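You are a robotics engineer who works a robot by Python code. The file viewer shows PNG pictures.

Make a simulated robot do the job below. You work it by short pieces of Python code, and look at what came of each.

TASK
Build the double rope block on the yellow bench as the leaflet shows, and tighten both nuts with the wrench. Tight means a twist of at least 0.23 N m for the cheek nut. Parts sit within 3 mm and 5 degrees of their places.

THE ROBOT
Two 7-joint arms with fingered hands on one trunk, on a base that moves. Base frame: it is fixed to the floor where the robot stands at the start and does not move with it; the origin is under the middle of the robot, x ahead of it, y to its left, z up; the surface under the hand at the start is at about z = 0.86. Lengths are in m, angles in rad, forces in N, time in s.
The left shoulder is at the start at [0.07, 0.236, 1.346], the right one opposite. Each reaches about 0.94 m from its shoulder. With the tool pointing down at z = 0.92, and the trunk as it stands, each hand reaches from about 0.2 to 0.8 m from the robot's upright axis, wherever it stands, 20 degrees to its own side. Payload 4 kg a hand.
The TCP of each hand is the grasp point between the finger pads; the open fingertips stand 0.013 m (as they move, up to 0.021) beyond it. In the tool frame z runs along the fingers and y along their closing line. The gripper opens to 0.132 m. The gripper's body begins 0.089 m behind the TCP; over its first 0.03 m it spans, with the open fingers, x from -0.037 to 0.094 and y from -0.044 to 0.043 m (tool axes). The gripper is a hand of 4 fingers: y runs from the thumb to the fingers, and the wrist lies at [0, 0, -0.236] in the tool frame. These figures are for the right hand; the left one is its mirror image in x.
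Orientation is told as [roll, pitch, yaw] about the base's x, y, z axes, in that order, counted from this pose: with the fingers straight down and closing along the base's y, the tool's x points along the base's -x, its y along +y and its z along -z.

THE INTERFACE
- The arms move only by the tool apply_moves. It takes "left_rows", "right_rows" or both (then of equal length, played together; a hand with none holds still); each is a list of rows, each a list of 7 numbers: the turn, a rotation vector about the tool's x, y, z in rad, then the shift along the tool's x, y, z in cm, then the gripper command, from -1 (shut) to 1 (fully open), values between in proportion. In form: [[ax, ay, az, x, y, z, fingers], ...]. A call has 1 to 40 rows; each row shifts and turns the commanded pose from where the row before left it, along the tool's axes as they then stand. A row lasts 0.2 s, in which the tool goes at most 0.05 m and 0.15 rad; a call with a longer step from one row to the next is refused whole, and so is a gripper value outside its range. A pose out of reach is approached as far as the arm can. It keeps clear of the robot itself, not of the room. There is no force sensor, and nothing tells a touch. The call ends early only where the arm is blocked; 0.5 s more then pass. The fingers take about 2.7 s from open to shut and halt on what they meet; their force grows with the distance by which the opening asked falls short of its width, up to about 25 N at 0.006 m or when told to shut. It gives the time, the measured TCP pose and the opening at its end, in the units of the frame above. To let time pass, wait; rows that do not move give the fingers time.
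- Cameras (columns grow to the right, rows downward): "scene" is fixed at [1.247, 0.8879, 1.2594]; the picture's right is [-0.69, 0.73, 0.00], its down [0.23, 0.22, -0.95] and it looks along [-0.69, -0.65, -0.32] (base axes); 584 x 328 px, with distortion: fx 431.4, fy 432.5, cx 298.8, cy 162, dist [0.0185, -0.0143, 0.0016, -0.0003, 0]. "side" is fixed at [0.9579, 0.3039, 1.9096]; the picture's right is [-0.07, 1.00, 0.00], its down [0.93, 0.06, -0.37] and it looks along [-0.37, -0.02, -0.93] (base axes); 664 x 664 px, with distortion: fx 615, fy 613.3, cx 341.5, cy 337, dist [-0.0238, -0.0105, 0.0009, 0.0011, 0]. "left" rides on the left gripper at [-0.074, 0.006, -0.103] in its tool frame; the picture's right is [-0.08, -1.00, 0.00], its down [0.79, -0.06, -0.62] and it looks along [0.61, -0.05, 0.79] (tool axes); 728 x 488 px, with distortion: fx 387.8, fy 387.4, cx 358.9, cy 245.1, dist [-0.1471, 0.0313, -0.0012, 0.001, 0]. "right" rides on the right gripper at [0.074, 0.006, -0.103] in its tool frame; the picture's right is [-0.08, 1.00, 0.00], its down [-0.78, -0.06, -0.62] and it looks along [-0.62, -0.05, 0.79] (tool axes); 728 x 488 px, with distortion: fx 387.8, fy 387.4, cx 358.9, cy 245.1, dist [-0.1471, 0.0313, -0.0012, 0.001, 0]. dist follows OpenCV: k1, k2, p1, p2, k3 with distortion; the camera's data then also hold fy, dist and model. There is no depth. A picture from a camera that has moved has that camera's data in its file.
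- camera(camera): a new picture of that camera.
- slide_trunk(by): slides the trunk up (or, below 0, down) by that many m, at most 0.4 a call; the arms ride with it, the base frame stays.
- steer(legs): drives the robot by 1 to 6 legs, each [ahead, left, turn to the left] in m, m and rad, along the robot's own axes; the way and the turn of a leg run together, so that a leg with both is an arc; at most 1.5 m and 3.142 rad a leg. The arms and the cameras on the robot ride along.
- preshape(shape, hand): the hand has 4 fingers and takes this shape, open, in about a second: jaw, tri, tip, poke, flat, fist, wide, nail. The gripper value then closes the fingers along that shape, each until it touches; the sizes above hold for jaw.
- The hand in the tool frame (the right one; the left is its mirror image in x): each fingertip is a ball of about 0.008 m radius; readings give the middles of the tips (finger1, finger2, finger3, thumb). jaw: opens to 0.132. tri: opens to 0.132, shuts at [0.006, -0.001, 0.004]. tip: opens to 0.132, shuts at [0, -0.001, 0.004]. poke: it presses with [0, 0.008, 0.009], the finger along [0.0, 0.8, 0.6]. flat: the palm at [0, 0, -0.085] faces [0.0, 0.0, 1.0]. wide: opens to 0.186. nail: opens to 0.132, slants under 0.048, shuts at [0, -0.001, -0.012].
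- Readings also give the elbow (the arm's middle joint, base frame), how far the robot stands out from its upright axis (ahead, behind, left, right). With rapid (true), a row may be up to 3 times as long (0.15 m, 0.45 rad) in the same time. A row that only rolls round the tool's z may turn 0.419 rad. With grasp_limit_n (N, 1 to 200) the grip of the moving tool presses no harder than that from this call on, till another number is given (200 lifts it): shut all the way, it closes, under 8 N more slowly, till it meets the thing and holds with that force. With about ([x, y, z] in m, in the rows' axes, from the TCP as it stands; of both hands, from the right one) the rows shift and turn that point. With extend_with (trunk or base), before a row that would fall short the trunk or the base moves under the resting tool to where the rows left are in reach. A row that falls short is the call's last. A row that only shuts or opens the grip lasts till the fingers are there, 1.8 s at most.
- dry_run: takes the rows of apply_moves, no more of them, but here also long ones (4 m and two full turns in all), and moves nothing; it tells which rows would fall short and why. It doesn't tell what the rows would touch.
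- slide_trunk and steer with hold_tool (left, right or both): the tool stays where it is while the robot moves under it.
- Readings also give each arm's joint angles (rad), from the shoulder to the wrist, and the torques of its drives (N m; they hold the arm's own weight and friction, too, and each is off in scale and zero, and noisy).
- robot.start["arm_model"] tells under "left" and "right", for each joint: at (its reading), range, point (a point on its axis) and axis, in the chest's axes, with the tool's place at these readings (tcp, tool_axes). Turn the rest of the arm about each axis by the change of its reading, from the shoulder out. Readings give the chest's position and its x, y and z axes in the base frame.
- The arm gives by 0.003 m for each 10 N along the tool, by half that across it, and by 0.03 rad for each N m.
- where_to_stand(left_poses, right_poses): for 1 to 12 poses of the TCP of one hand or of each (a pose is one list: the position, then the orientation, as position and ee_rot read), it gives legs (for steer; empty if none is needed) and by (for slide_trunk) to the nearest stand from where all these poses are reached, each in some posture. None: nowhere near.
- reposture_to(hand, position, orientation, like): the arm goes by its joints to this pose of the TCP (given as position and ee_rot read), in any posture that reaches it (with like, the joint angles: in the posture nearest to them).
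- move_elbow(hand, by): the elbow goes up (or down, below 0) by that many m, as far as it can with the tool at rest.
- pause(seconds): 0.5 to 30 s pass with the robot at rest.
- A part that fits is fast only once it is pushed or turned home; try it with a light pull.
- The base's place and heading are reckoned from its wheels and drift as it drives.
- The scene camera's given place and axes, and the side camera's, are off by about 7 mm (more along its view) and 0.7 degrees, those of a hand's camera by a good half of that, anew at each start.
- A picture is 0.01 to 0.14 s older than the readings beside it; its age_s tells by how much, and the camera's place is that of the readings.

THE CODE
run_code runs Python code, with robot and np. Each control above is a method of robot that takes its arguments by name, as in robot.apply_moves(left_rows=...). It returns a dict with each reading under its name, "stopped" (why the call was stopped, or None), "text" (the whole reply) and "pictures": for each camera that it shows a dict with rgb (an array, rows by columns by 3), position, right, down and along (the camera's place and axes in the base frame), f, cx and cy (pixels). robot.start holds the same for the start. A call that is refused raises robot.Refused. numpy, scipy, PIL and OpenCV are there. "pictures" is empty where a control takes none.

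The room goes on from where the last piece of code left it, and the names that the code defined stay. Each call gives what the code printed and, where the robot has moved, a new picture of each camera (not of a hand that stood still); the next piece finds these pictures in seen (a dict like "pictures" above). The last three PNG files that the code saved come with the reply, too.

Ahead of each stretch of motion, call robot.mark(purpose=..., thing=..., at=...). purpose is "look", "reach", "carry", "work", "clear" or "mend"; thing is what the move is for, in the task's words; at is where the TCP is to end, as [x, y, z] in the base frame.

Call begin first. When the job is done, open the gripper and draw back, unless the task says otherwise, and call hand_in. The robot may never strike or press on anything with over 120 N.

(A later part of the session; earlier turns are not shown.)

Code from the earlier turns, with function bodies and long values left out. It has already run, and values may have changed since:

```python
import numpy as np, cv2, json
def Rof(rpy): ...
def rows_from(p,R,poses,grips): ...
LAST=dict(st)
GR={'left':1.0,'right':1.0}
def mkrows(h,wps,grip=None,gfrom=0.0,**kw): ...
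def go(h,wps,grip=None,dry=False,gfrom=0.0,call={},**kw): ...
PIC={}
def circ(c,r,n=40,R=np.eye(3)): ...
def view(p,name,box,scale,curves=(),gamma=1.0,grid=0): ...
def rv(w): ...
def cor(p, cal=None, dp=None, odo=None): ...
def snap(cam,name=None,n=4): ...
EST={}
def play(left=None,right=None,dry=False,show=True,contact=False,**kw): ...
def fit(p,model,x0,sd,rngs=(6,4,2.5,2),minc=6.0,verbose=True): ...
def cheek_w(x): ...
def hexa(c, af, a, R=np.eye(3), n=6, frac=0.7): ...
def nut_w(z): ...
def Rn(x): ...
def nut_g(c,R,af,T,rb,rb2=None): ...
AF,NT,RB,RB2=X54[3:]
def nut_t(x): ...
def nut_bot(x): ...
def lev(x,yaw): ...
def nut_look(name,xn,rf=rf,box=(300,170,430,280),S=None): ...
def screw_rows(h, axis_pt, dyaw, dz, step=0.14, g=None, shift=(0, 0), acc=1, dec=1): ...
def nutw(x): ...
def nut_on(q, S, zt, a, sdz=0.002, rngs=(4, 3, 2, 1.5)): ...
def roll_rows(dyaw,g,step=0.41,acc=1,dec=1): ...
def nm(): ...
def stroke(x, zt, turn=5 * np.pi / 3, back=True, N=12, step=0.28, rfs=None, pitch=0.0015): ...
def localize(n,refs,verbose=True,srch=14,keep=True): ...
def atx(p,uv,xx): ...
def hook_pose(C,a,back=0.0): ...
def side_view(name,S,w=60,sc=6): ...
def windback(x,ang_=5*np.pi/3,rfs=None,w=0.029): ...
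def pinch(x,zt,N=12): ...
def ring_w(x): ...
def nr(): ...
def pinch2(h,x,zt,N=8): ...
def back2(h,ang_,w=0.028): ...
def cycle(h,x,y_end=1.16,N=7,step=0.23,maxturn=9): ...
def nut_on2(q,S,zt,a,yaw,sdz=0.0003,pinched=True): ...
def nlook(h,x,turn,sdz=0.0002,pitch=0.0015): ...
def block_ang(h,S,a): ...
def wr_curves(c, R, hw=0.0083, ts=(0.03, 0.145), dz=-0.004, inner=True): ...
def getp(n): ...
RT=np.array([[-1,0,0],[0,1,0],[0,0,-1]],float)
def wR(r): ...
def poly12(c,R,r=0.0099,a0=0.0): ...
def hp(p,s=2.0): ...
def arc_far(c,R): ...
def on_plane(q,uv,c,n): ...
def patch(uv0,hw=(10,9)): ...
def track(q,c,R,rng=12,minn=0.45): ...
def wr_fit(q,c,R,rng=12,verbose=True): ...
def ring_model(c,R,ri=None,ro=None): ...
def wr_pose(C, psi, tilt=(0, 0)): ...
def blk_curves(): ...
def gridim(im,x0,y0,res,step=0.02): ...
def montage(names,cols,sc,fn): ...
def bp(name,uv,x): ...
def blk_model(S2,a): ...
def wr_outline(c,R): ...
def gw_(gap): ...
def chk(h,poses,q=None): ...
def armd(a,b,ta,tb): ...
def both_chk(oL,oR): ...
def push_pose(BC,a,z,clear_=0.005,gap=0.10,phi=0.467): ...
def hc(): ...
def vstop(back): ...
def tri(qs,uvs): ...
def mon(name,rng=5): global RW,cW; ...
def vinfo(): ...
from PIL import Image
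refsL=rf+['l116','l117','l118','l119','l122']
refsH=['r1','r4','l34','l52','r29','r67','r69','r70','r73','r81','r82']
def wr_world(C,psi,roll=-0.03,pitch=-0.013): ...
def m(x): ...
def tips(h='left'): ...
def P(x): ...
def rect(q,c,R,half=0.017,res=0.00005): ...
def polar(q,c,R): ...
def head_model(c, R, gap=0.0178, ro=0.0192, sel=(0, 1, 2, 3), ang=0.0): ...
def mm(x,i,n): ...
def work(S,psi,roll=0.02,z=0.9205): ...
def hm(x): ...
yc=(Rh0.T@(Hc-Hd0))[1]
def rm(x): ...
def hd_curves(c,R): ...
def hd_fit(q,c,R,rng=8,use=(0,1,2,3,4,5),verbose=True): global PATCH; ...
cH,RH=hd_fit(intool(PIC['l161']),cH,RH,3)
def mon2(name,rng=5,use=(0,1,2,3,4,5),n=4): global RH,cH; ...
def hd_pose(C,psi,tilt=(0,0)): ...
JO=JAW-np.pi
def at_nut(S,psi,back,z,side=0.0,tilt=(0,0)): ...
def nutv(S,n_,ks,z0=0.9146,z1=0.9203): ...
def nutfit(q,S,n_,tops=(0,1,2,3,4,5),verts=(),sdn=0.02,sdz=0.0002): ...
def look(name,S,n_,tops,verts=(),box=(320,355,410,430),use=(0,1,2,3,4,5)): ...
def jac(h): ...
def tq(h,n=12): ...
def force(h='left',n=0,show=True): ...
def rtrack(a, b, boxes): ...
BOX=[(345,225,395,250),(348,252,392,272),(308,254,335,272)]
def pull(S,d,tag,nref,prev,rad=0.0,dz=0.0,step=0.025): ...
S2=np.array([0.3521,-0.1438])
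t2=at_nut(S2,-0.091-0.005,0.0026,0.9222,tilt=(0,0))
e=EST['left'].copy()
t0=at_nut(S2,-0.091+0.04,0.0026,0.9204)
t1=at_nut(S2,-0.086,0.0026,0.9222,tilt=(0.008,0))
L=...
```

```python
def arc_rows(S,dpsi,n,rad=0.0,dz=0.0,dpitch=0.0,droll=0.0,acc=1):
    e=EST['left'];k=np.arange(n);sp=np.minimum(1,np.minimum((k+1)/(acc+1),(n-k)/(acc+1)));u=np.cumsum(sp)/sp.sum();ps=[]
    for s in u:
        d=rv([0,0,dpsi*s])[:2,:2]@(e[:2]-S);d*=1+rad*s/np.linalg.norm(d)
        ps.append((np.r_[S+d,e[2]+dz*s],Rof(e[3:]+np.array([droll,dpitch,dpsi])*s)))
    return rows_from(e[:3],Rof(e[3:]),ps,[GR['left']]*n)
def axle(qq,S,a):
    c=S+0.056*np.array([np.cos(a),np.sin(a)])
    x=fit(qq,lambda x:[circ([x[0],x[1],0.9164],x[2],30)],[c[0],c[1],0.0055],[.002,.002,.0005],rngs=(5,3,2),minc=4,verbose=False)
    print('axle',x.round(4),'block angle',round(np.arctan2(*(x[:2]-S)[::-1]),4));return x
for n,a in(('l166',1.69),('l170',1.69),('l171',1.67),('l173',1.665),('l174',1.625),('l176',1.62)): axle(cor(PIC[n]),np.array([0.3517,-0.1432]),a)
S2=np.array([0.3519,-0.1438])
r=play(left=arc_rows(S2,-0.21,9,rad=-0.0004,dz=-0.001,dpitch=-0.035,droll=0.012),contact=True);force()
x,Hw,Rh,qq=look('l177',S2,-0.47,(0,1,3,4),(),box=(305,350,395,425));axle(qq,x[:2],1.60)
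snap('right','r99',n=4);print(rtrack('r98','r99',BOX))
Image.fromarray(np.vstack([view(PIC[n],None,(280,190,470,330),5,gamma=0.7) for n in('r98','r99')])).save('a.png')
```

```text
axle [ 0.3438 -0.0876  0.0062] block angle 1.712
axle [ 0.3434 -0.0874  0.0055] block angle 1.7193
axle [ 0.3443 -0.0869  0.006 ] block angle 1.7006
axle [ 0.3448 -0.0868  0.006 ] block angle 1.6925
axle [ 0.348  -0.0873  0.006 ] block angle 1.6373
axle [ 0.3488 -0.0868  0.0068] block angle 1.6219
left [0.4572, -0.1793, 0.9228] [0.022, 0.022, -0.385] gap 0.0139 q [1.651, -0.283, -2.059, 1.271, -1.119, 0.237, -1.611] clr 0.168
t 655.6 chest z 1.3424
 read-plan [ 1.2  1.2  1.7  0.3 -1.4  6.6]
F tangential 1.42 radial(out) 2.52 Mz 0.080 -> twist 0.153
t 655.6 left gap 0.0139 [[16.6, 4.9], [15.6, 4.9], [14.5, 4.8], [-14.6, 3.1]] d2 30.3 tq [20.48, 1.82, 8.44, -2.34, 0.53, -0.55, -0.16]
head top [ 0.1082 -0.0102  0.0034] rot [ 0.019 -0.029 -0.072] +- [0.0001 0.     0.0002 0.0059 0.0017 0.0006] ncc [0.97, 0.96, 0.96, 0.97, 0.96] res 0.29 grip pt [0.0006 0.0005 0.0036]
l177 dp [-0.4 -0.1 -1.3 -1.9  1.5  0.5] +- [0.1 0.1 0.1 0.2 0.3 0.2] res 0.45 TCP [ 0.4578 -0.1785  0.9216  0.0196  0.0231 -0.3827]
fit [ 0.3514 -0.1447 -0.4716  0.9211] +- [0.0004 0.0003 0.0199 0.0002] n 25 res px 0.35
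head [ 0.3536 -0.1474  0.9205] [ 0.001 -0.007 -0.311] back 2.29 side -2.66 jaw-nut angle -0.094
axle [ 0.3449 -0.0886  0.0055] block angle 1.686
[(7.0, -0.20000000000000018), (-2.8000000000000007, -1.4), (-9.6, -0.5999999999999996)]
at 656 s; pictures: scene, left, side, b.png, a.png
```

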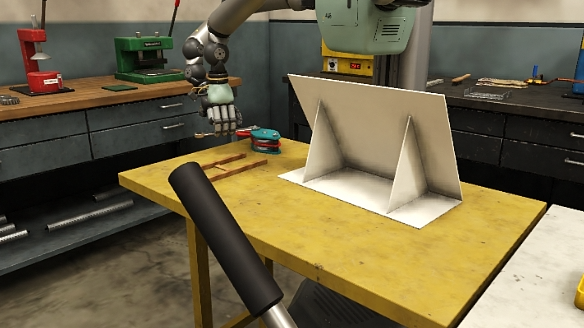

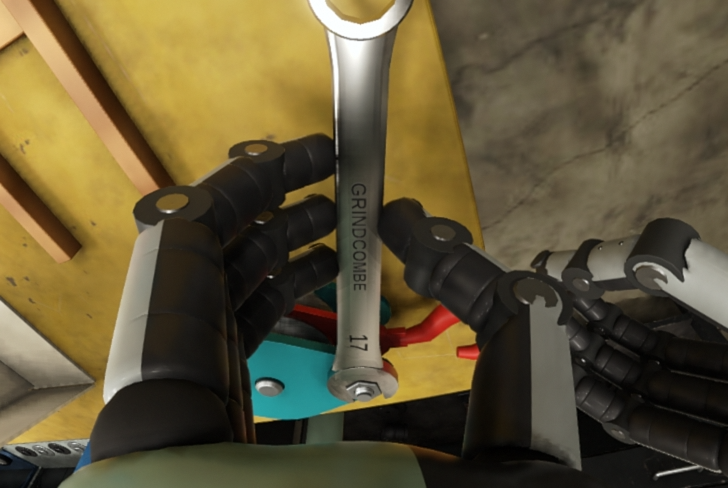

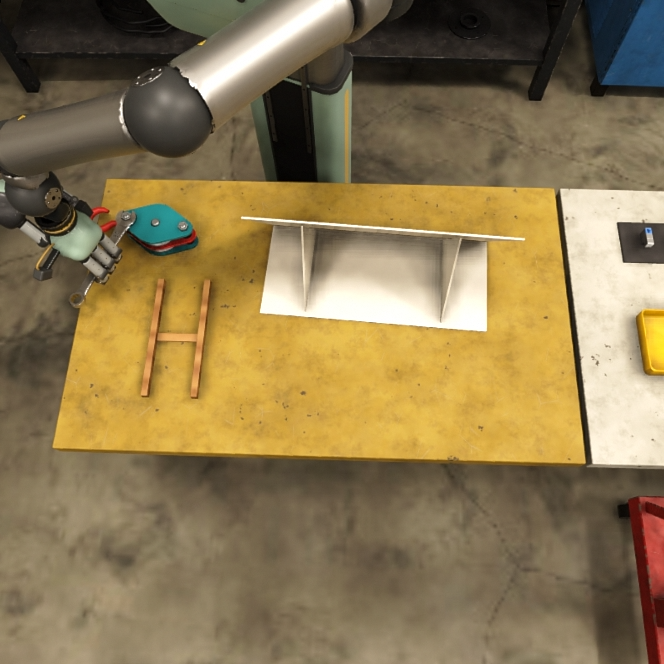

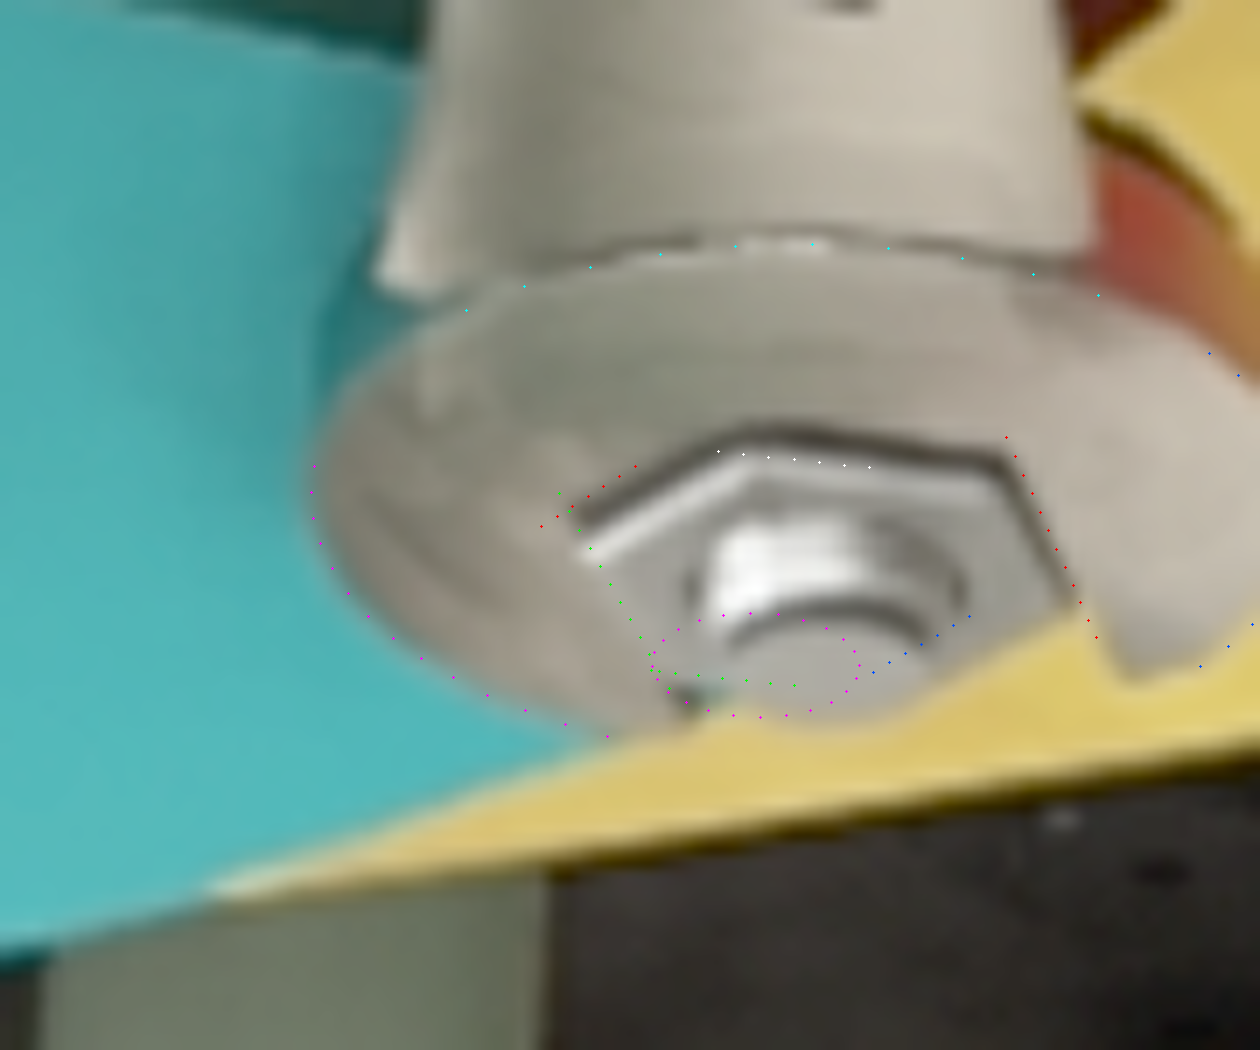

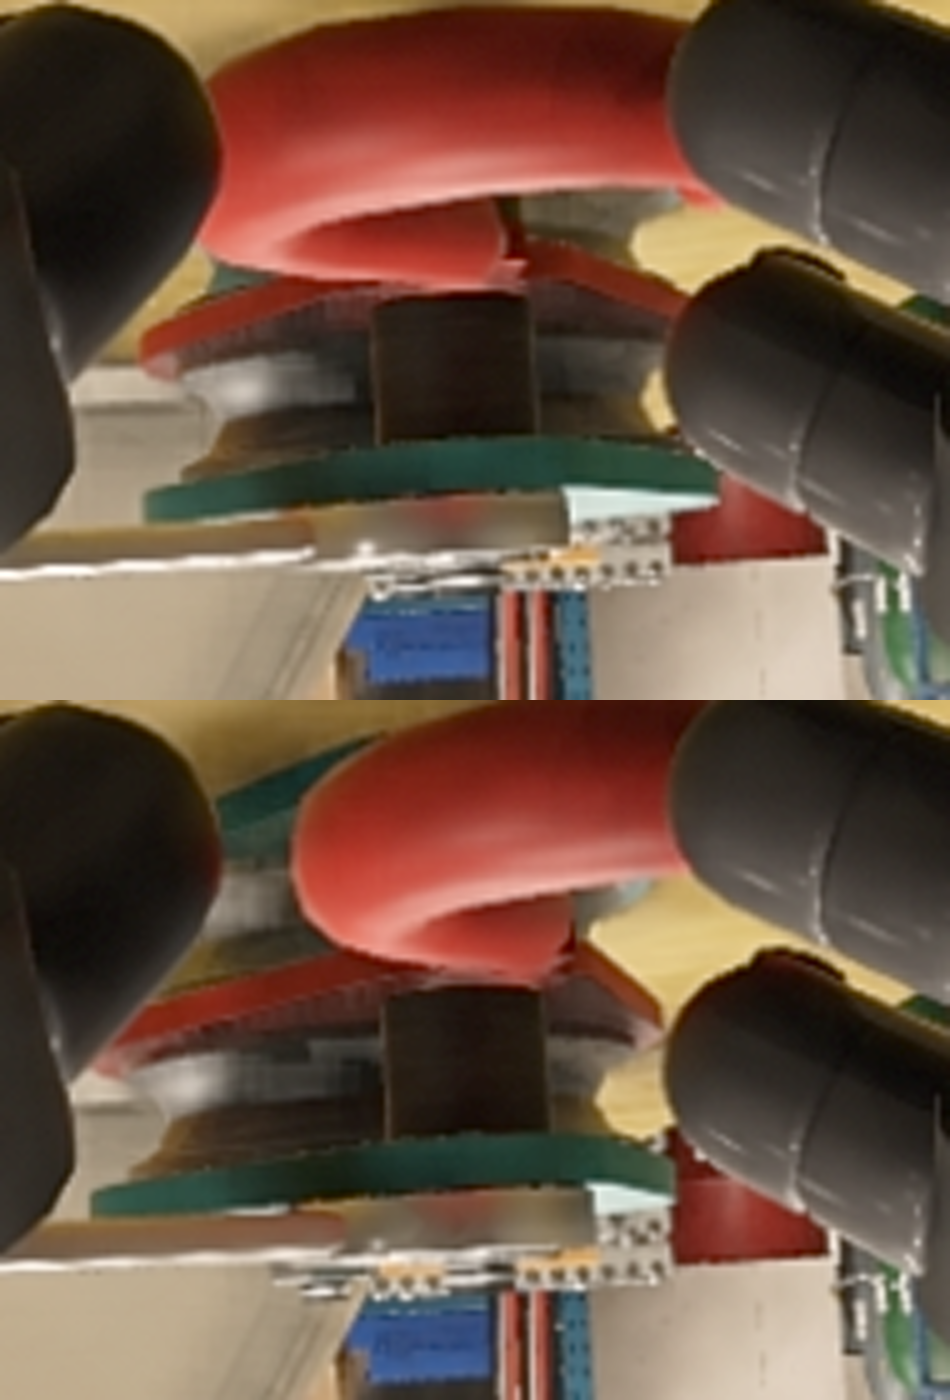

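```python
x,cv_=nutfit(qq,np.array([0.3509,-0.1473]),-0.475,(0,1,3,4),(),sdn=0.03);S2=x[:2].copy()
xa=axle(qq,S2,1.50);aS=np.arctan2(*(xa[:2]-S2)[::-1]);print(S2,aS)
def cheek(S,a,z=0.9136):
    u=np.array([np.cos(a),np.sin(a)]);n=np.array([u[1],-u[0]]);B=S+0.056*u;out=[]
    for su in(1,-1):
        for sn in(1,-1):
            m=sn*n*np.cos(0.467)+su*u*np.sin(0.467);t=su*u*np.cos(0.467)-sn*n*np.sin(0.467)
            out.append(np.c_[B+0.043*m+np.linspace(-0.008,0.045,14)[:,None]*t,np.full(14,z)])
    return out
view(qq,'a.png',(230,270,480,430),6,cv_+cheek(S2,aS)+[circ([xa[0],xa[1],0.9164],xa[2],30),circ(np.r_[S2-0.069*np.array([np.cos(aS),np.sin(aS)]),0.8867],0.028,60)])
view(cor(PIC['l152']),'b.png',(0,100,200,400),4,cheek(np.array([0.3517,-0.1435]),1.69))
def fclear(o,S,a):
    u=np.array([np.cos(a),np.sin(a)]);n=np.array([u[1],-u[0]]);B=S+0.056*u;best=1
    for xx in(0.023,0,-0.023):
        for s in np.linspace(0,0.025,6):
            P_=o[:3]+Rof(o[3:])@np.array([xx,0.0155+0.8*s,0.005-0.6*s]);al=(P_[:2]-B)@u;la=(P_[:2]-B)@n
            d=max(abs(la)*np.cos(0.467)+abs(al)*np.sin(0.467)-0.043,0);best=min(best,np.hypot(d,max(P_[2]-0.9136,0))-0.008)
    return round(best*1000,1)
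RHs=RH.copy();cHs=cH.copy()
print('first seat',fclear(np.array([0.4301,-0.0641,0.9202,0.0294,0.0328,0.7428]),np.array([0.3517,-0.1432]),1.70))
RH=rv([0.015,-0.04,-0.02])@RT;cH=np.array([0.0004,0.0004,0.0036])-RH@np.array([0.108,yc,-0.0032]);print(cH)
for psi,b,z,ti in((0.826,0.0225,0.922,0),(0.826,0.003,0.921,0),(0.826,0.003,0.922,-0.035),(0.826,0.005,0.922,-0.035),(0.78,0.004,0.922,-0.035),(0.74,0.004,0.922,-0.035),(0.74,0.004,0.921,0)):
    o=at_nut(S2,psi,b,z,tilt=(0,ti));print(psi,b,z,ti,o.round(4),fclear(o,S2,aS))
RH=RHs;cH=cHs
```

```text
fit [ 0.3554 -0.1486 -0.4872  0.9244] +- [0.0019 0.0006 0.0332 0.0012] n 43 res px 0.31
axle [ 0.3593 -0.0927  0.008 ] block angle 1.5022
[ 0.3554 -0.1486] 1.502171615678946
first seat 8.2
[ 0.1084 -0.0047  0.0047]
0.826 0.0225 0.922 0 [ 0.4375 -0.0471  0.9224  0.0146  0.0401  0.8063] 11.6
0.826 0.003 0.921 0 [ 0.4285 -0.0645  0.9214  0.0146  0.0401  0.8063] -2.1
0.826 0.003 0.922 -0.035 [ 0.4285 -0.0645  0.9262  0.0153  0.0052  0.8063] 1.1
0.826 0.005 0.922 -0.035 [ 0.4294 -0.0627  0.9262  0.0153  0.0052  0.8063] 1.9
0.78 0.004 0.922 -0.035 [ 0.4328 -0.0671  0.9262  0.0153  0.0052  0.7603] 3.0
0.74 0.004 0.922 -0.035 [ 0.436  -0.0703  0.9262  0.0153  0.0052  0.7203] 4.5
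0.74 0.004 0.921 0 [ 0.436  -0.0702  0.9214  0.0146  0.0401  0.7203] 2.4
at 656 s; pictures: a.png, b.png
```

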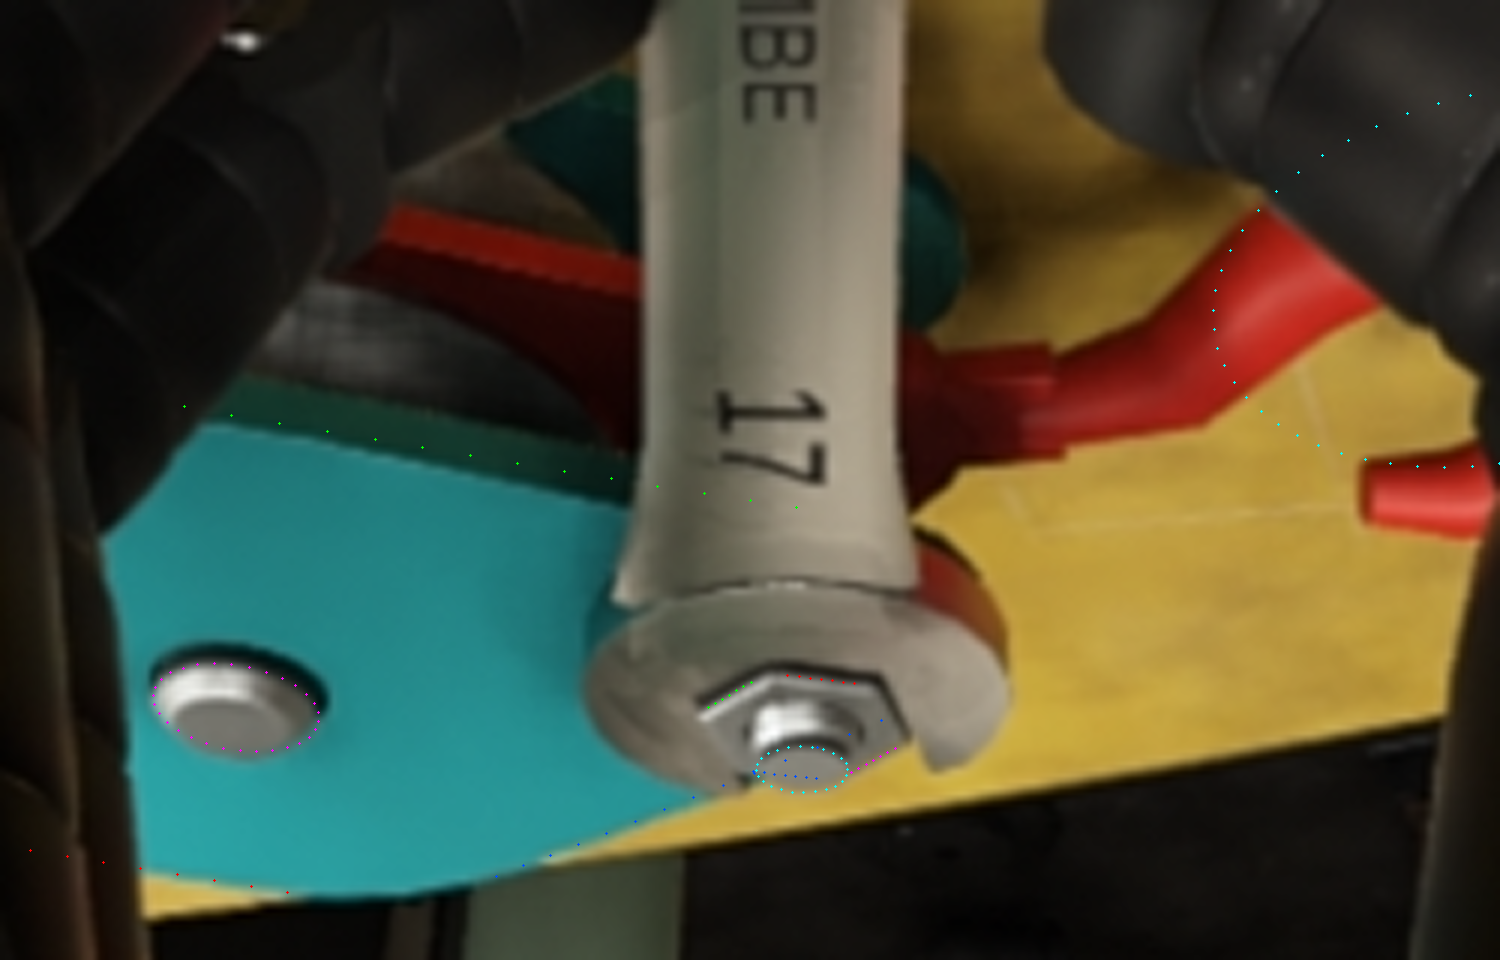

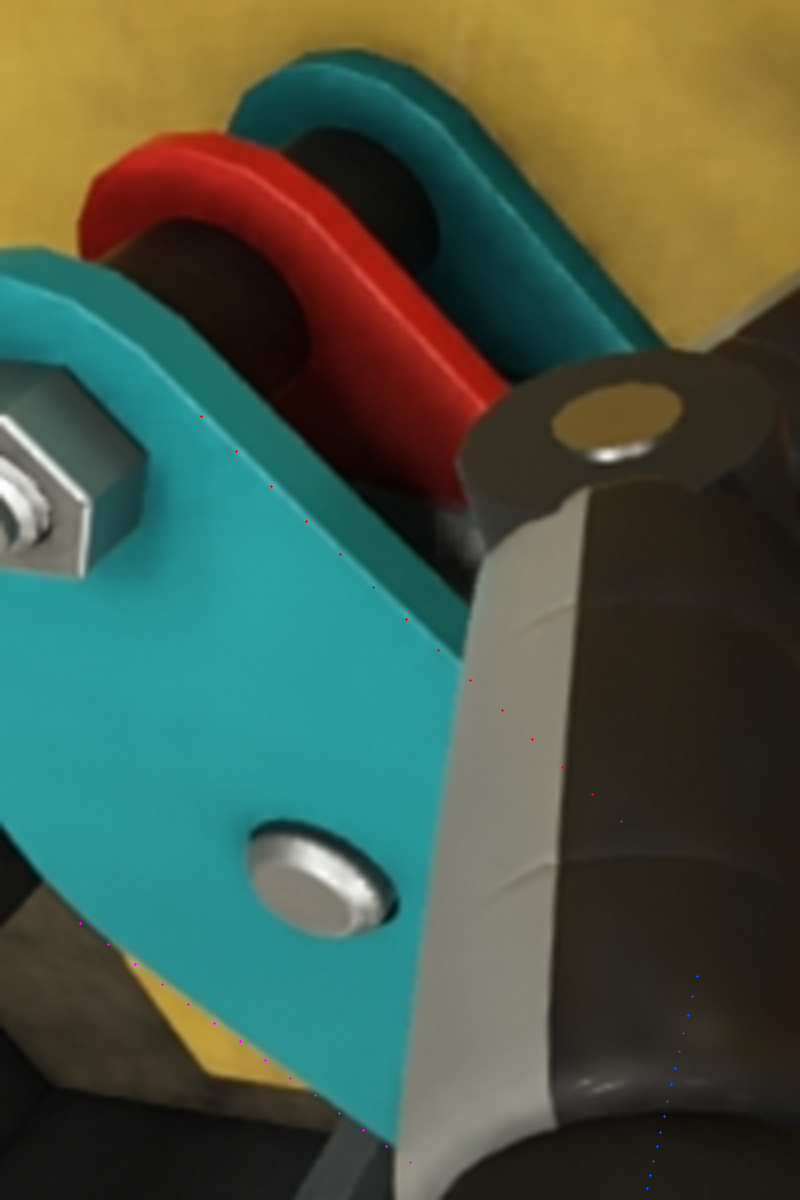

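```python
def nutfit(q,S,n_,tops=(0,1,2,3,4,5),verts=(),sdn=0.03,sdz=None):
    def m(x):
        hx=hexa(np.array([x[0],x[1],0.9211]),AF,x[2],n=7,frac=0.6)
        return [hx[k] for k in tops]+nutv(np.array(x[:2]),x[2],verts)+[circ([x[0],x[1],0.9252],0.0040,24)]
    x=fit(q,m,[S[0],S[1],n_],[.001,.001,sdn],rngs=(2.5,2,1.5),minc=3);return x,m(x)
x,cv_=nutfit(qq,np.array([0.3509,-0.1473]),-0.475,(0,1,3,4),());S2=x[:2].copy()
def m(x):
    c=cheek(S2,x[0]);return [c[2][2:8],c[3][1:10]]
xb=fit(qq,m,[1.50],[0.05],rngs=(5,3,2));aS=xb[0]
view(qq,'a.png',(230,270,480,430),6,cv_+cheek(S2,aS)+[circ([*(S2+0.056*np.array([np.cos(aS),np.sin(aS)])),0.9164],0.006,30),circ(np.r_[S2-0.069*np.array([np.cos(aS),np.sin(aS)]),0.8867],0.028,60)])
qs=cor(snap('side','s12',n=6));view(qs,'b.png',(70,185,220,265),10,cheek(S2,aS)+[circ([*(S2+0.112*np.array([np.cos(aS),np.sin(aS)])),0.9254],0.004,12),circ(np.r_[S2-0.069*np.array([np.cos(aS),np.sin(aS)]),0.8867],0.028,60)])
RH=rv([0.015,-0.04,-0.02])@RT;cH=np.array([0.0004,0.0004,0.0036])-RH@np.array([0.108,yc,-0.0032])
for psi,b,z,ti in((0.826,0.0225,0.922,0),(0.826,0.005,0.922,-0.035),(0.826,0.005,0.9225,-0.05),(0.826,0.005,0.923,-0.06),(0.78,0.004,0.922,-0.035),(0.74,0.004,0.922,-0.035),(0.74,0.004,0.921,0)):
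    o=at_nut(S2,psi,b,z,tilt=(0,ti));print(psi,b,z,ti,o.round(4),fclear(o,S2,aS))
RH=RHs;cH=cHs
```

```text
fit [ 0.3503 -0.1467 -0.4773] +- [0.0002 0.0001 0.0283] n 33 res px 0.39
fit [1.4176] +- [0.0041] n 14 res px 0.19
0.826 0.0225 0.922 0 [ 0.4323 -0.0452  0.9224  0.0146  0.0401  0.8063] 6.1
0.826 0.005 0.922 -0.035 [ 0.4242 -0.0608  0.9262  0.0153  0.0052  0.8063] -0.0
0.826 0.005 0.9225 -0.05 [ 0.4242 -0.0609  0.9283  0.0156 -0.0098  0.8063] 1.8
0.826 0.005 0.923 -0.06 [ 0.4241 -0.0609  0.9299  0.0158 -0.0198  0.8063] 3.1
0.78 0.004 0.922 -0.035 [ 0.4276 -0.0652  0.9262  0.0153  0.0052  0.7603] 0.5
0.74 0.004 0.922 -0.035 [ 0.4308 -0.0684  0.9262  0.0153  0.0052  0.7203] 1.5
0.74 0.004 0.921 0 [ 0.4309 -0.0683  0.9214  0.0146  0.0401  0.7203] -1.5
at 656 s; pictures: a.png, b.png
```

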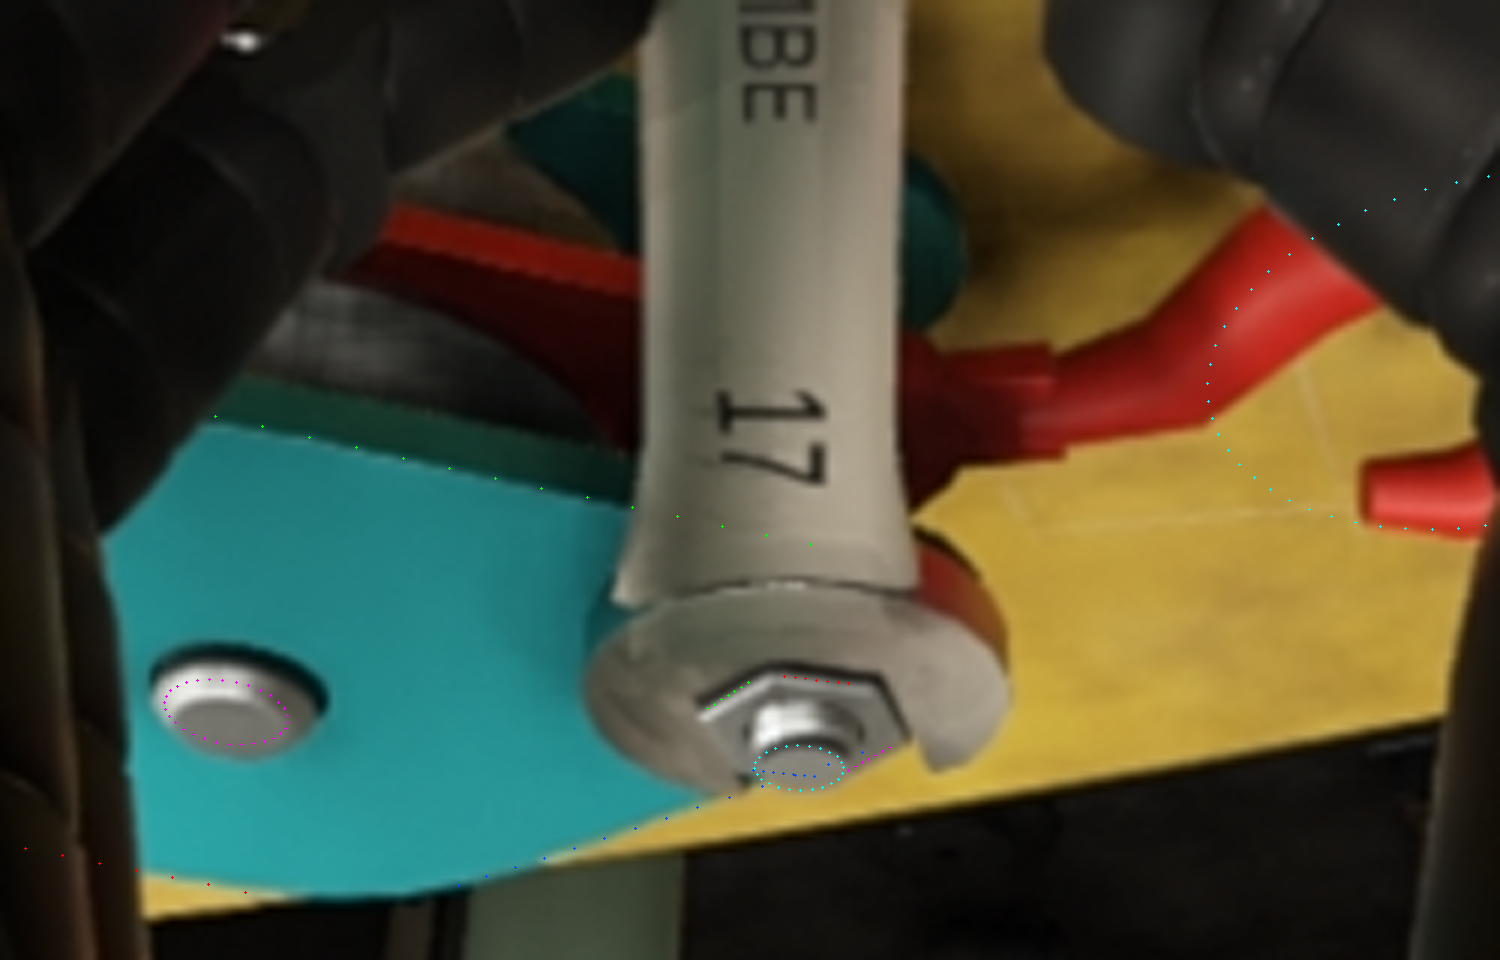

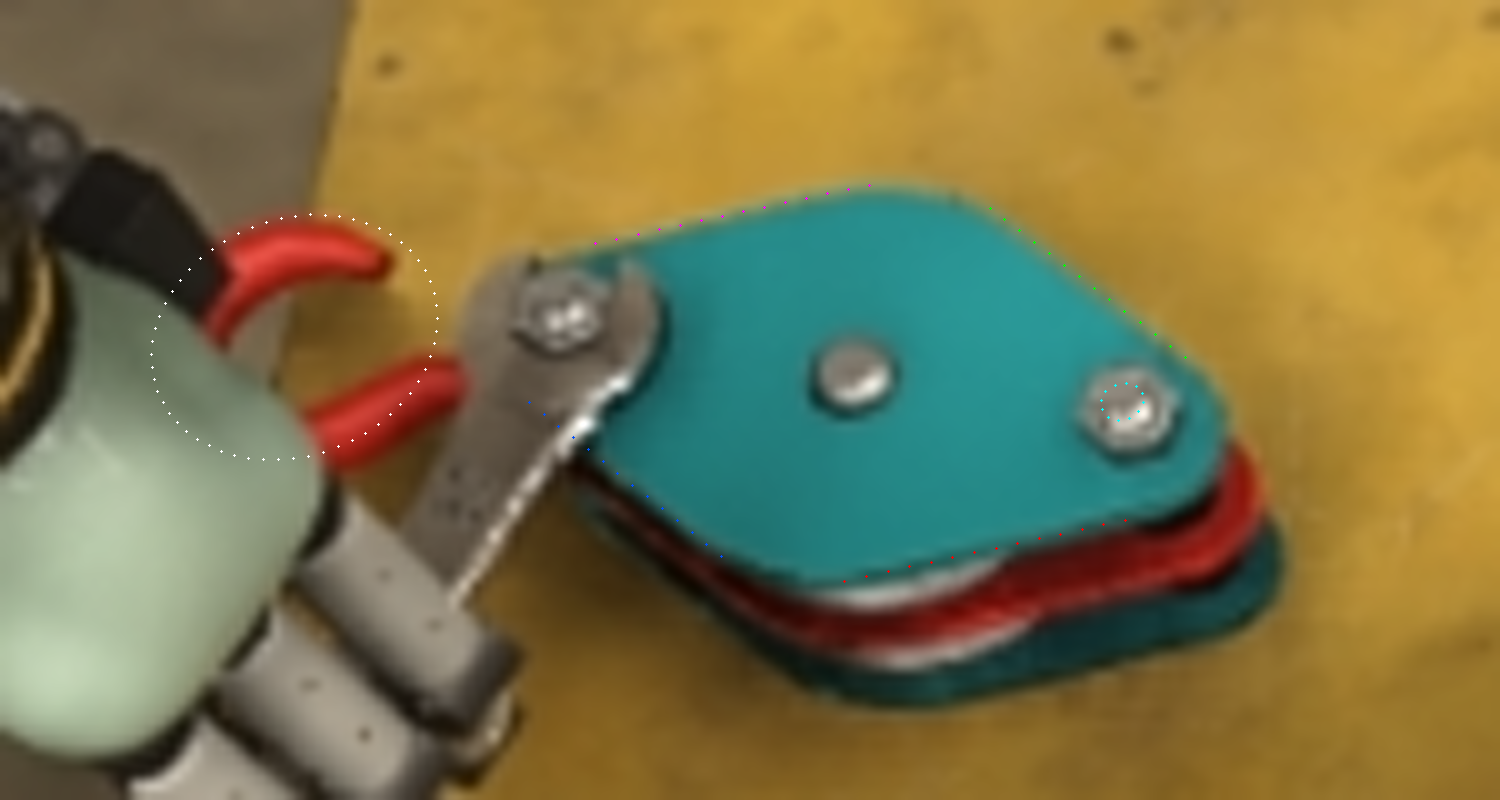

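```python
aS=1.425;u2=np.array([np.cos(aS),np.sin(aS)]);S1=S2+0.1121*u2;HK=S2-0.069*u2;n1=0.531-(1.697-aS);psi1=n1+np.pi/6-JO;print(S1,HK,n1,psi1)
def vpose(HK,a,back,z): return np.r_[HK-(0.0314+back)*np.array([np.cos(a),np.sin(a)]),z,0.005,-0.749,a]
RH=rv([0.019,-0.038,-0.035])@RT;cH=np.array([0.0004,0.0004,0.0036])-RH@np.array([0.108,yc,-0.0032])
w1=at_nut(S2,-0.245,0.003,0.9208);w2=at_nut(S2,-0.235,0.024,0.9225);w3=at_nut(S2,-0.20,0.036,0.934);hov=at_nut(S1,psi1,0.031,0.929)
w4=hov+[0.006,-0.03,0.007,0,0,-0.12]
print(EST['left'],w1,w2,w3,w4,hov,sep='\n')
robot.mark(purpose='carry',thing='wrench',at=[float(v) for v in hov[:3]])
r=go('left',[w1,w2],v=0.005,w=0.05,acc=1,dec=0,rnd=0.002)
q=mon2('l178')
view(q,'a.png',(280,330,440,440),8,gamma=0.7)
```

```text
[ 0.3665 -0.0358] [ 0.3402 -0.215 ] 0.259 0.5139904812210905
[ 0.4578 -0.1785  0.9216  0.0196  0.0231 -0.3827]
[ 0.4591 -0.1706  0.9212  0.0183  0.0383 -0.2797]
[ 0.4804 -0.1688  0.9229  0.0183  0.0383 -0.2697]
[ 0.493  -0.1634  0.9344  0.0183  0.0383 -0.2347]
[0.4878 0.0116 0.9364 0.0183 0.0383 0.3593]
[0.4818 0.0416 0.9294 0.0183 0.0383 0.4793]
left [0.4802, -0.1714, 0.9233] [0.024, 0.039, -0.283] gap 0.014 q [1.642, -0.248, -2.058, 1.232, -1.133, 0.262, -1.58] clr 0.164
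t 657.3 chest z 1.3423
 read-plan [  1.1  -1.5   0.4   5.7   0.7 -10.7]
t 657.3 left gap 0.014 [[15.2, 4.5], [15.6, 4.9], [14.5, 4.8], [-17.0, 3.2]] d2 32.6 tq [20.24, 1.54, 7.8, -1.53, 0.06, 0.03, -0.09]
head top [ 0.1084 -0.0065  0.0061] rot [ 0.033 -0.053 -0.033] +- [0.0001 0.     0.0002 0.0064 0.0016 0.0006] ncc [0.98, 0.95, 0.96, 0.96, 0.96] res 0.41 grip pt [ 0.0005 -0.0001  0.0037]
at 657 s; pictures: scene, left, side, a.png
```

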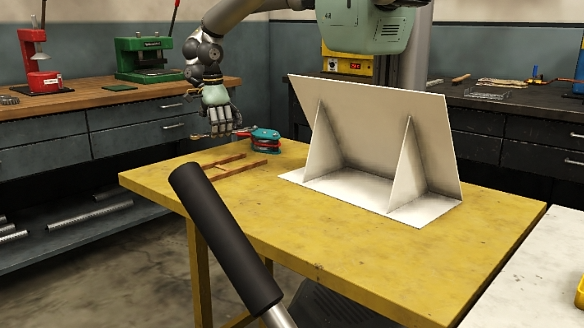

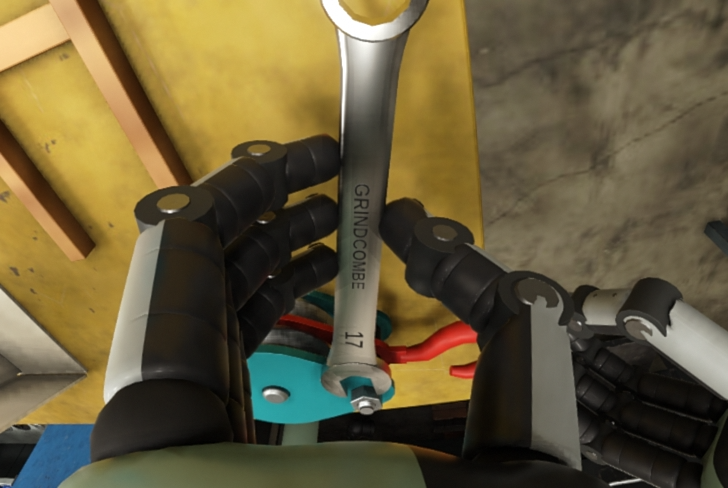

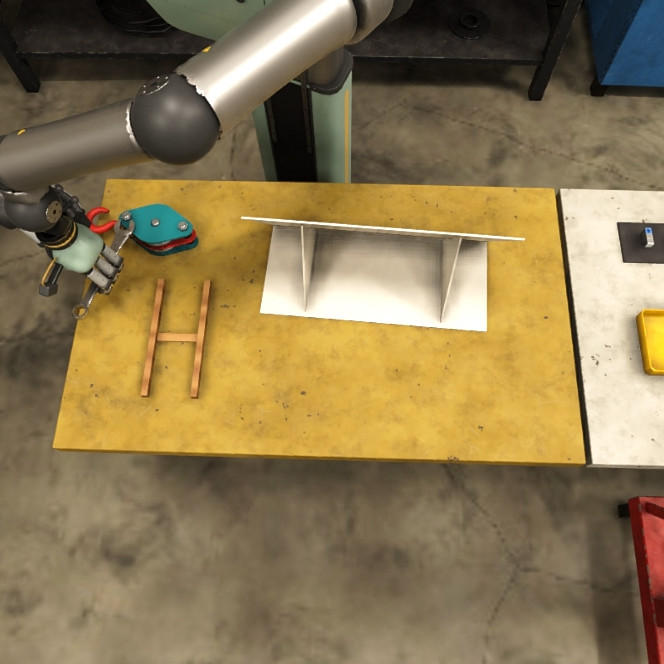

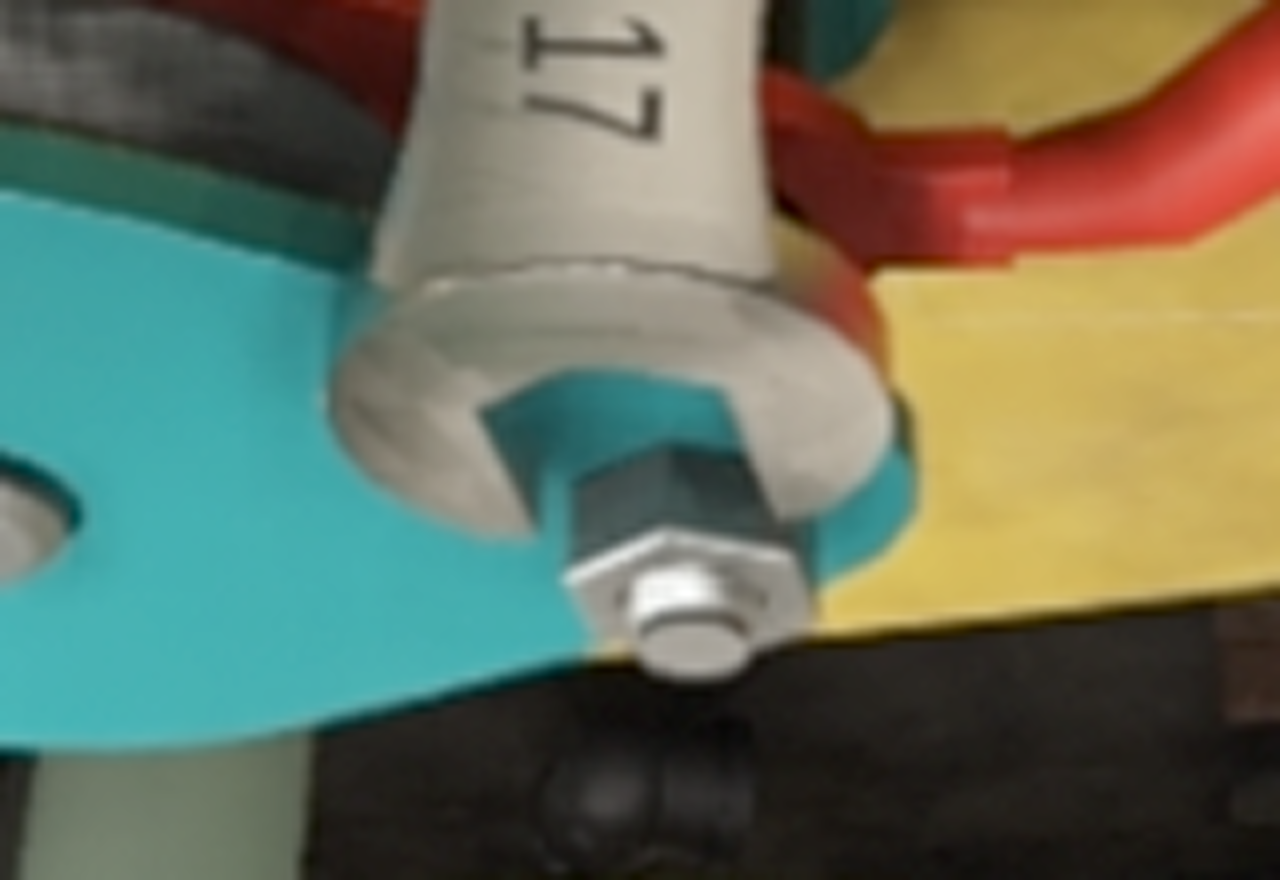

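```python
localize('l178',refsL,keep=False);qq=cor(PIC['l178'])
x,cv_=nutfit(qq,S2,-0.477,(0,1,2,3,4,5),(0,1),sdn=0.06);S2=x[:2].copy();n2=x[2]
def angfit(qq,S,a,sel):
    def m(x):
        c=cheek(S,x[0]);return [c[k][i:j] for k,i,j in sel]
    return fit(qq,m,[a],[0.05],rngs=(5,3,2))[0]
aS=angfit(qq,S2,1.42,((2,2,8),(3,1,10)));n2rel=n2-aS;print('n2 rel',n2rel)
u2=np.array([np.cos(aS),np.sin(aS)]);S1=S2+0.1121*u2;HK=S2-0.069*u2;n1=0.531-(1.697-aS);psi1=n1+np.pi/6-JO
w3=at_nut(S2,-0.20,0.036,0.934);hov=at_nut(S1,psi1,0.031,0.930);w4=hov+[0.006,-0.03,0.006,0,0,-0.12]
L=mkrows('left',[w3,w4,hov],v=0.03,w=0.10,acc=2,dec=2,rnd=0.02)
AR=1.45;sb=vpose(HK,AR,0.016,0.8955);print(sb,EST['right'])
Rr=mkrows('right',[sb],v=0.008,w=0.05,acc=2,dec=2)
n=max(len(L),len(Rr));print(len(L),len(Rr));L=L+[[0.]*6+[L[-1][6]]]*(n-len(L));Rr=[[0.]*6+[Rr[-1][6]]]*(n-len(Rr))+Rr
d=play(left=L,right=Rr,dry=True)
```

```text
l178 dp [-0.8  0.4 -1.1  0.9  1.7 -0.6] +- [0.1 0.1 0.1 0.2 0.3 0.2] res 0.51 TCP [ 0.4805 -0.1699  0.9225  0.0234  0.0395 -0.2807]
fit [ 0.3509 -0.1469 -0.5796] +- [0.0002 0.0001 0.0179] n 50 res px 0.37
fit [1.4353] +- [0.0083] n 16 res px 0.74
n2 rel -2.0149347747613504
[ 0.3359 -0.2624  0.8955  0.005  -0.749   1.45  ] [ 0.3651 -0.2607  0.8977  0.0041 -0.7465  1.6915]
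10 7
10 every row is in reach
left fingertips at the last pose, as now bent (base frame): [[0.491, 0.067, 0.924], [0.471, 0.056, 0.926], [0.451, 0.044, 0.927], [0.486, 0.028, 0.927]]
right fingertips at the last pose, as now bent (base frame): [[0.311, -0.274, 0.877], [0.313, -0.257, 0.892], [0.315, -0.24, 0.908], [0.358, -0.264, 0.894]]
at 657 s; pictures: scene, side
```

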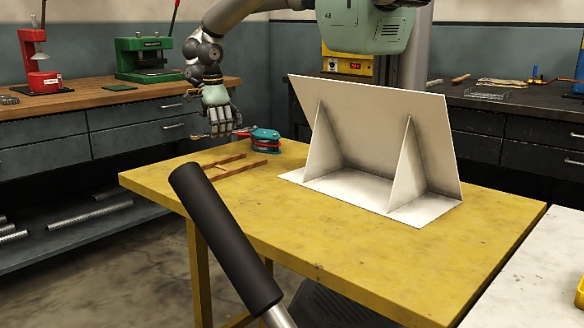

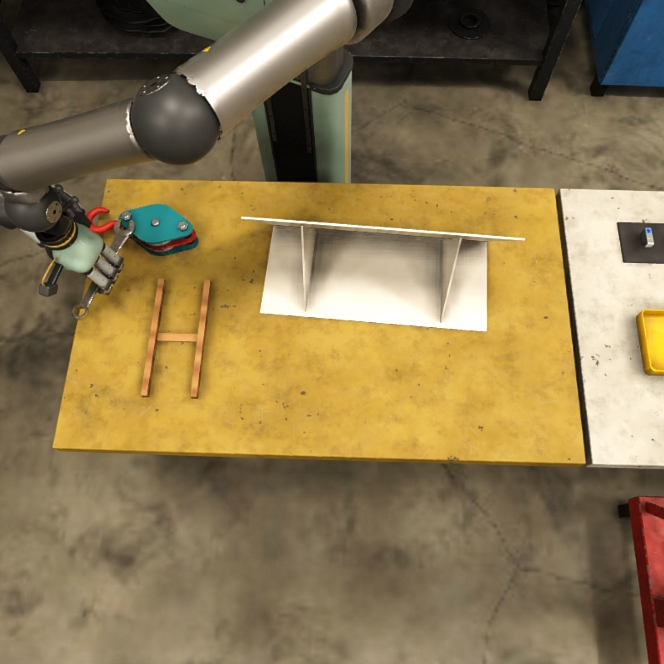

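```python
p=snap('right','r100',n=6);localize('r100',refsH,keep=False);qr_=cor(PIC['r100'])
im1=view(qr_,None,(345,275,405,315),18,nutv(S2,-0.58,range(6)),gamma=0.7);im2=view(qr_,None,(345,275,405,315),18,nutv(S2,-0.477,range(6)),gamma=0.7)
Image.fromarray(np.vstack([im1,im2])).save('a.png')
ims=[view(qq,None,(345,378,390,422),18,nutv(S2,n_,(0,1,5))+[np.vstack(hexa(np.r_[S2,0.9211],AF,n_,n=7)),np.vstack(hexa(np.r_[S2,0.9136],AF,n_,n=7))],gamma=0.7) for n_ in(-0.58,-0.477)]
Image.fromarray(np.hstack(ims)).save('b.png')
```

```text
r100 dp [-0.2  0.6  0.2 -0.1  0.4  2.5] +- [0.1 0.1 0.  0.1 0.1 0.2] res 1.35 TCP [ 0.3653 -0.2614  0.8978  0.0053 -0.7471  1.6918]
at 657 s; pictures: a.png, b.png
```

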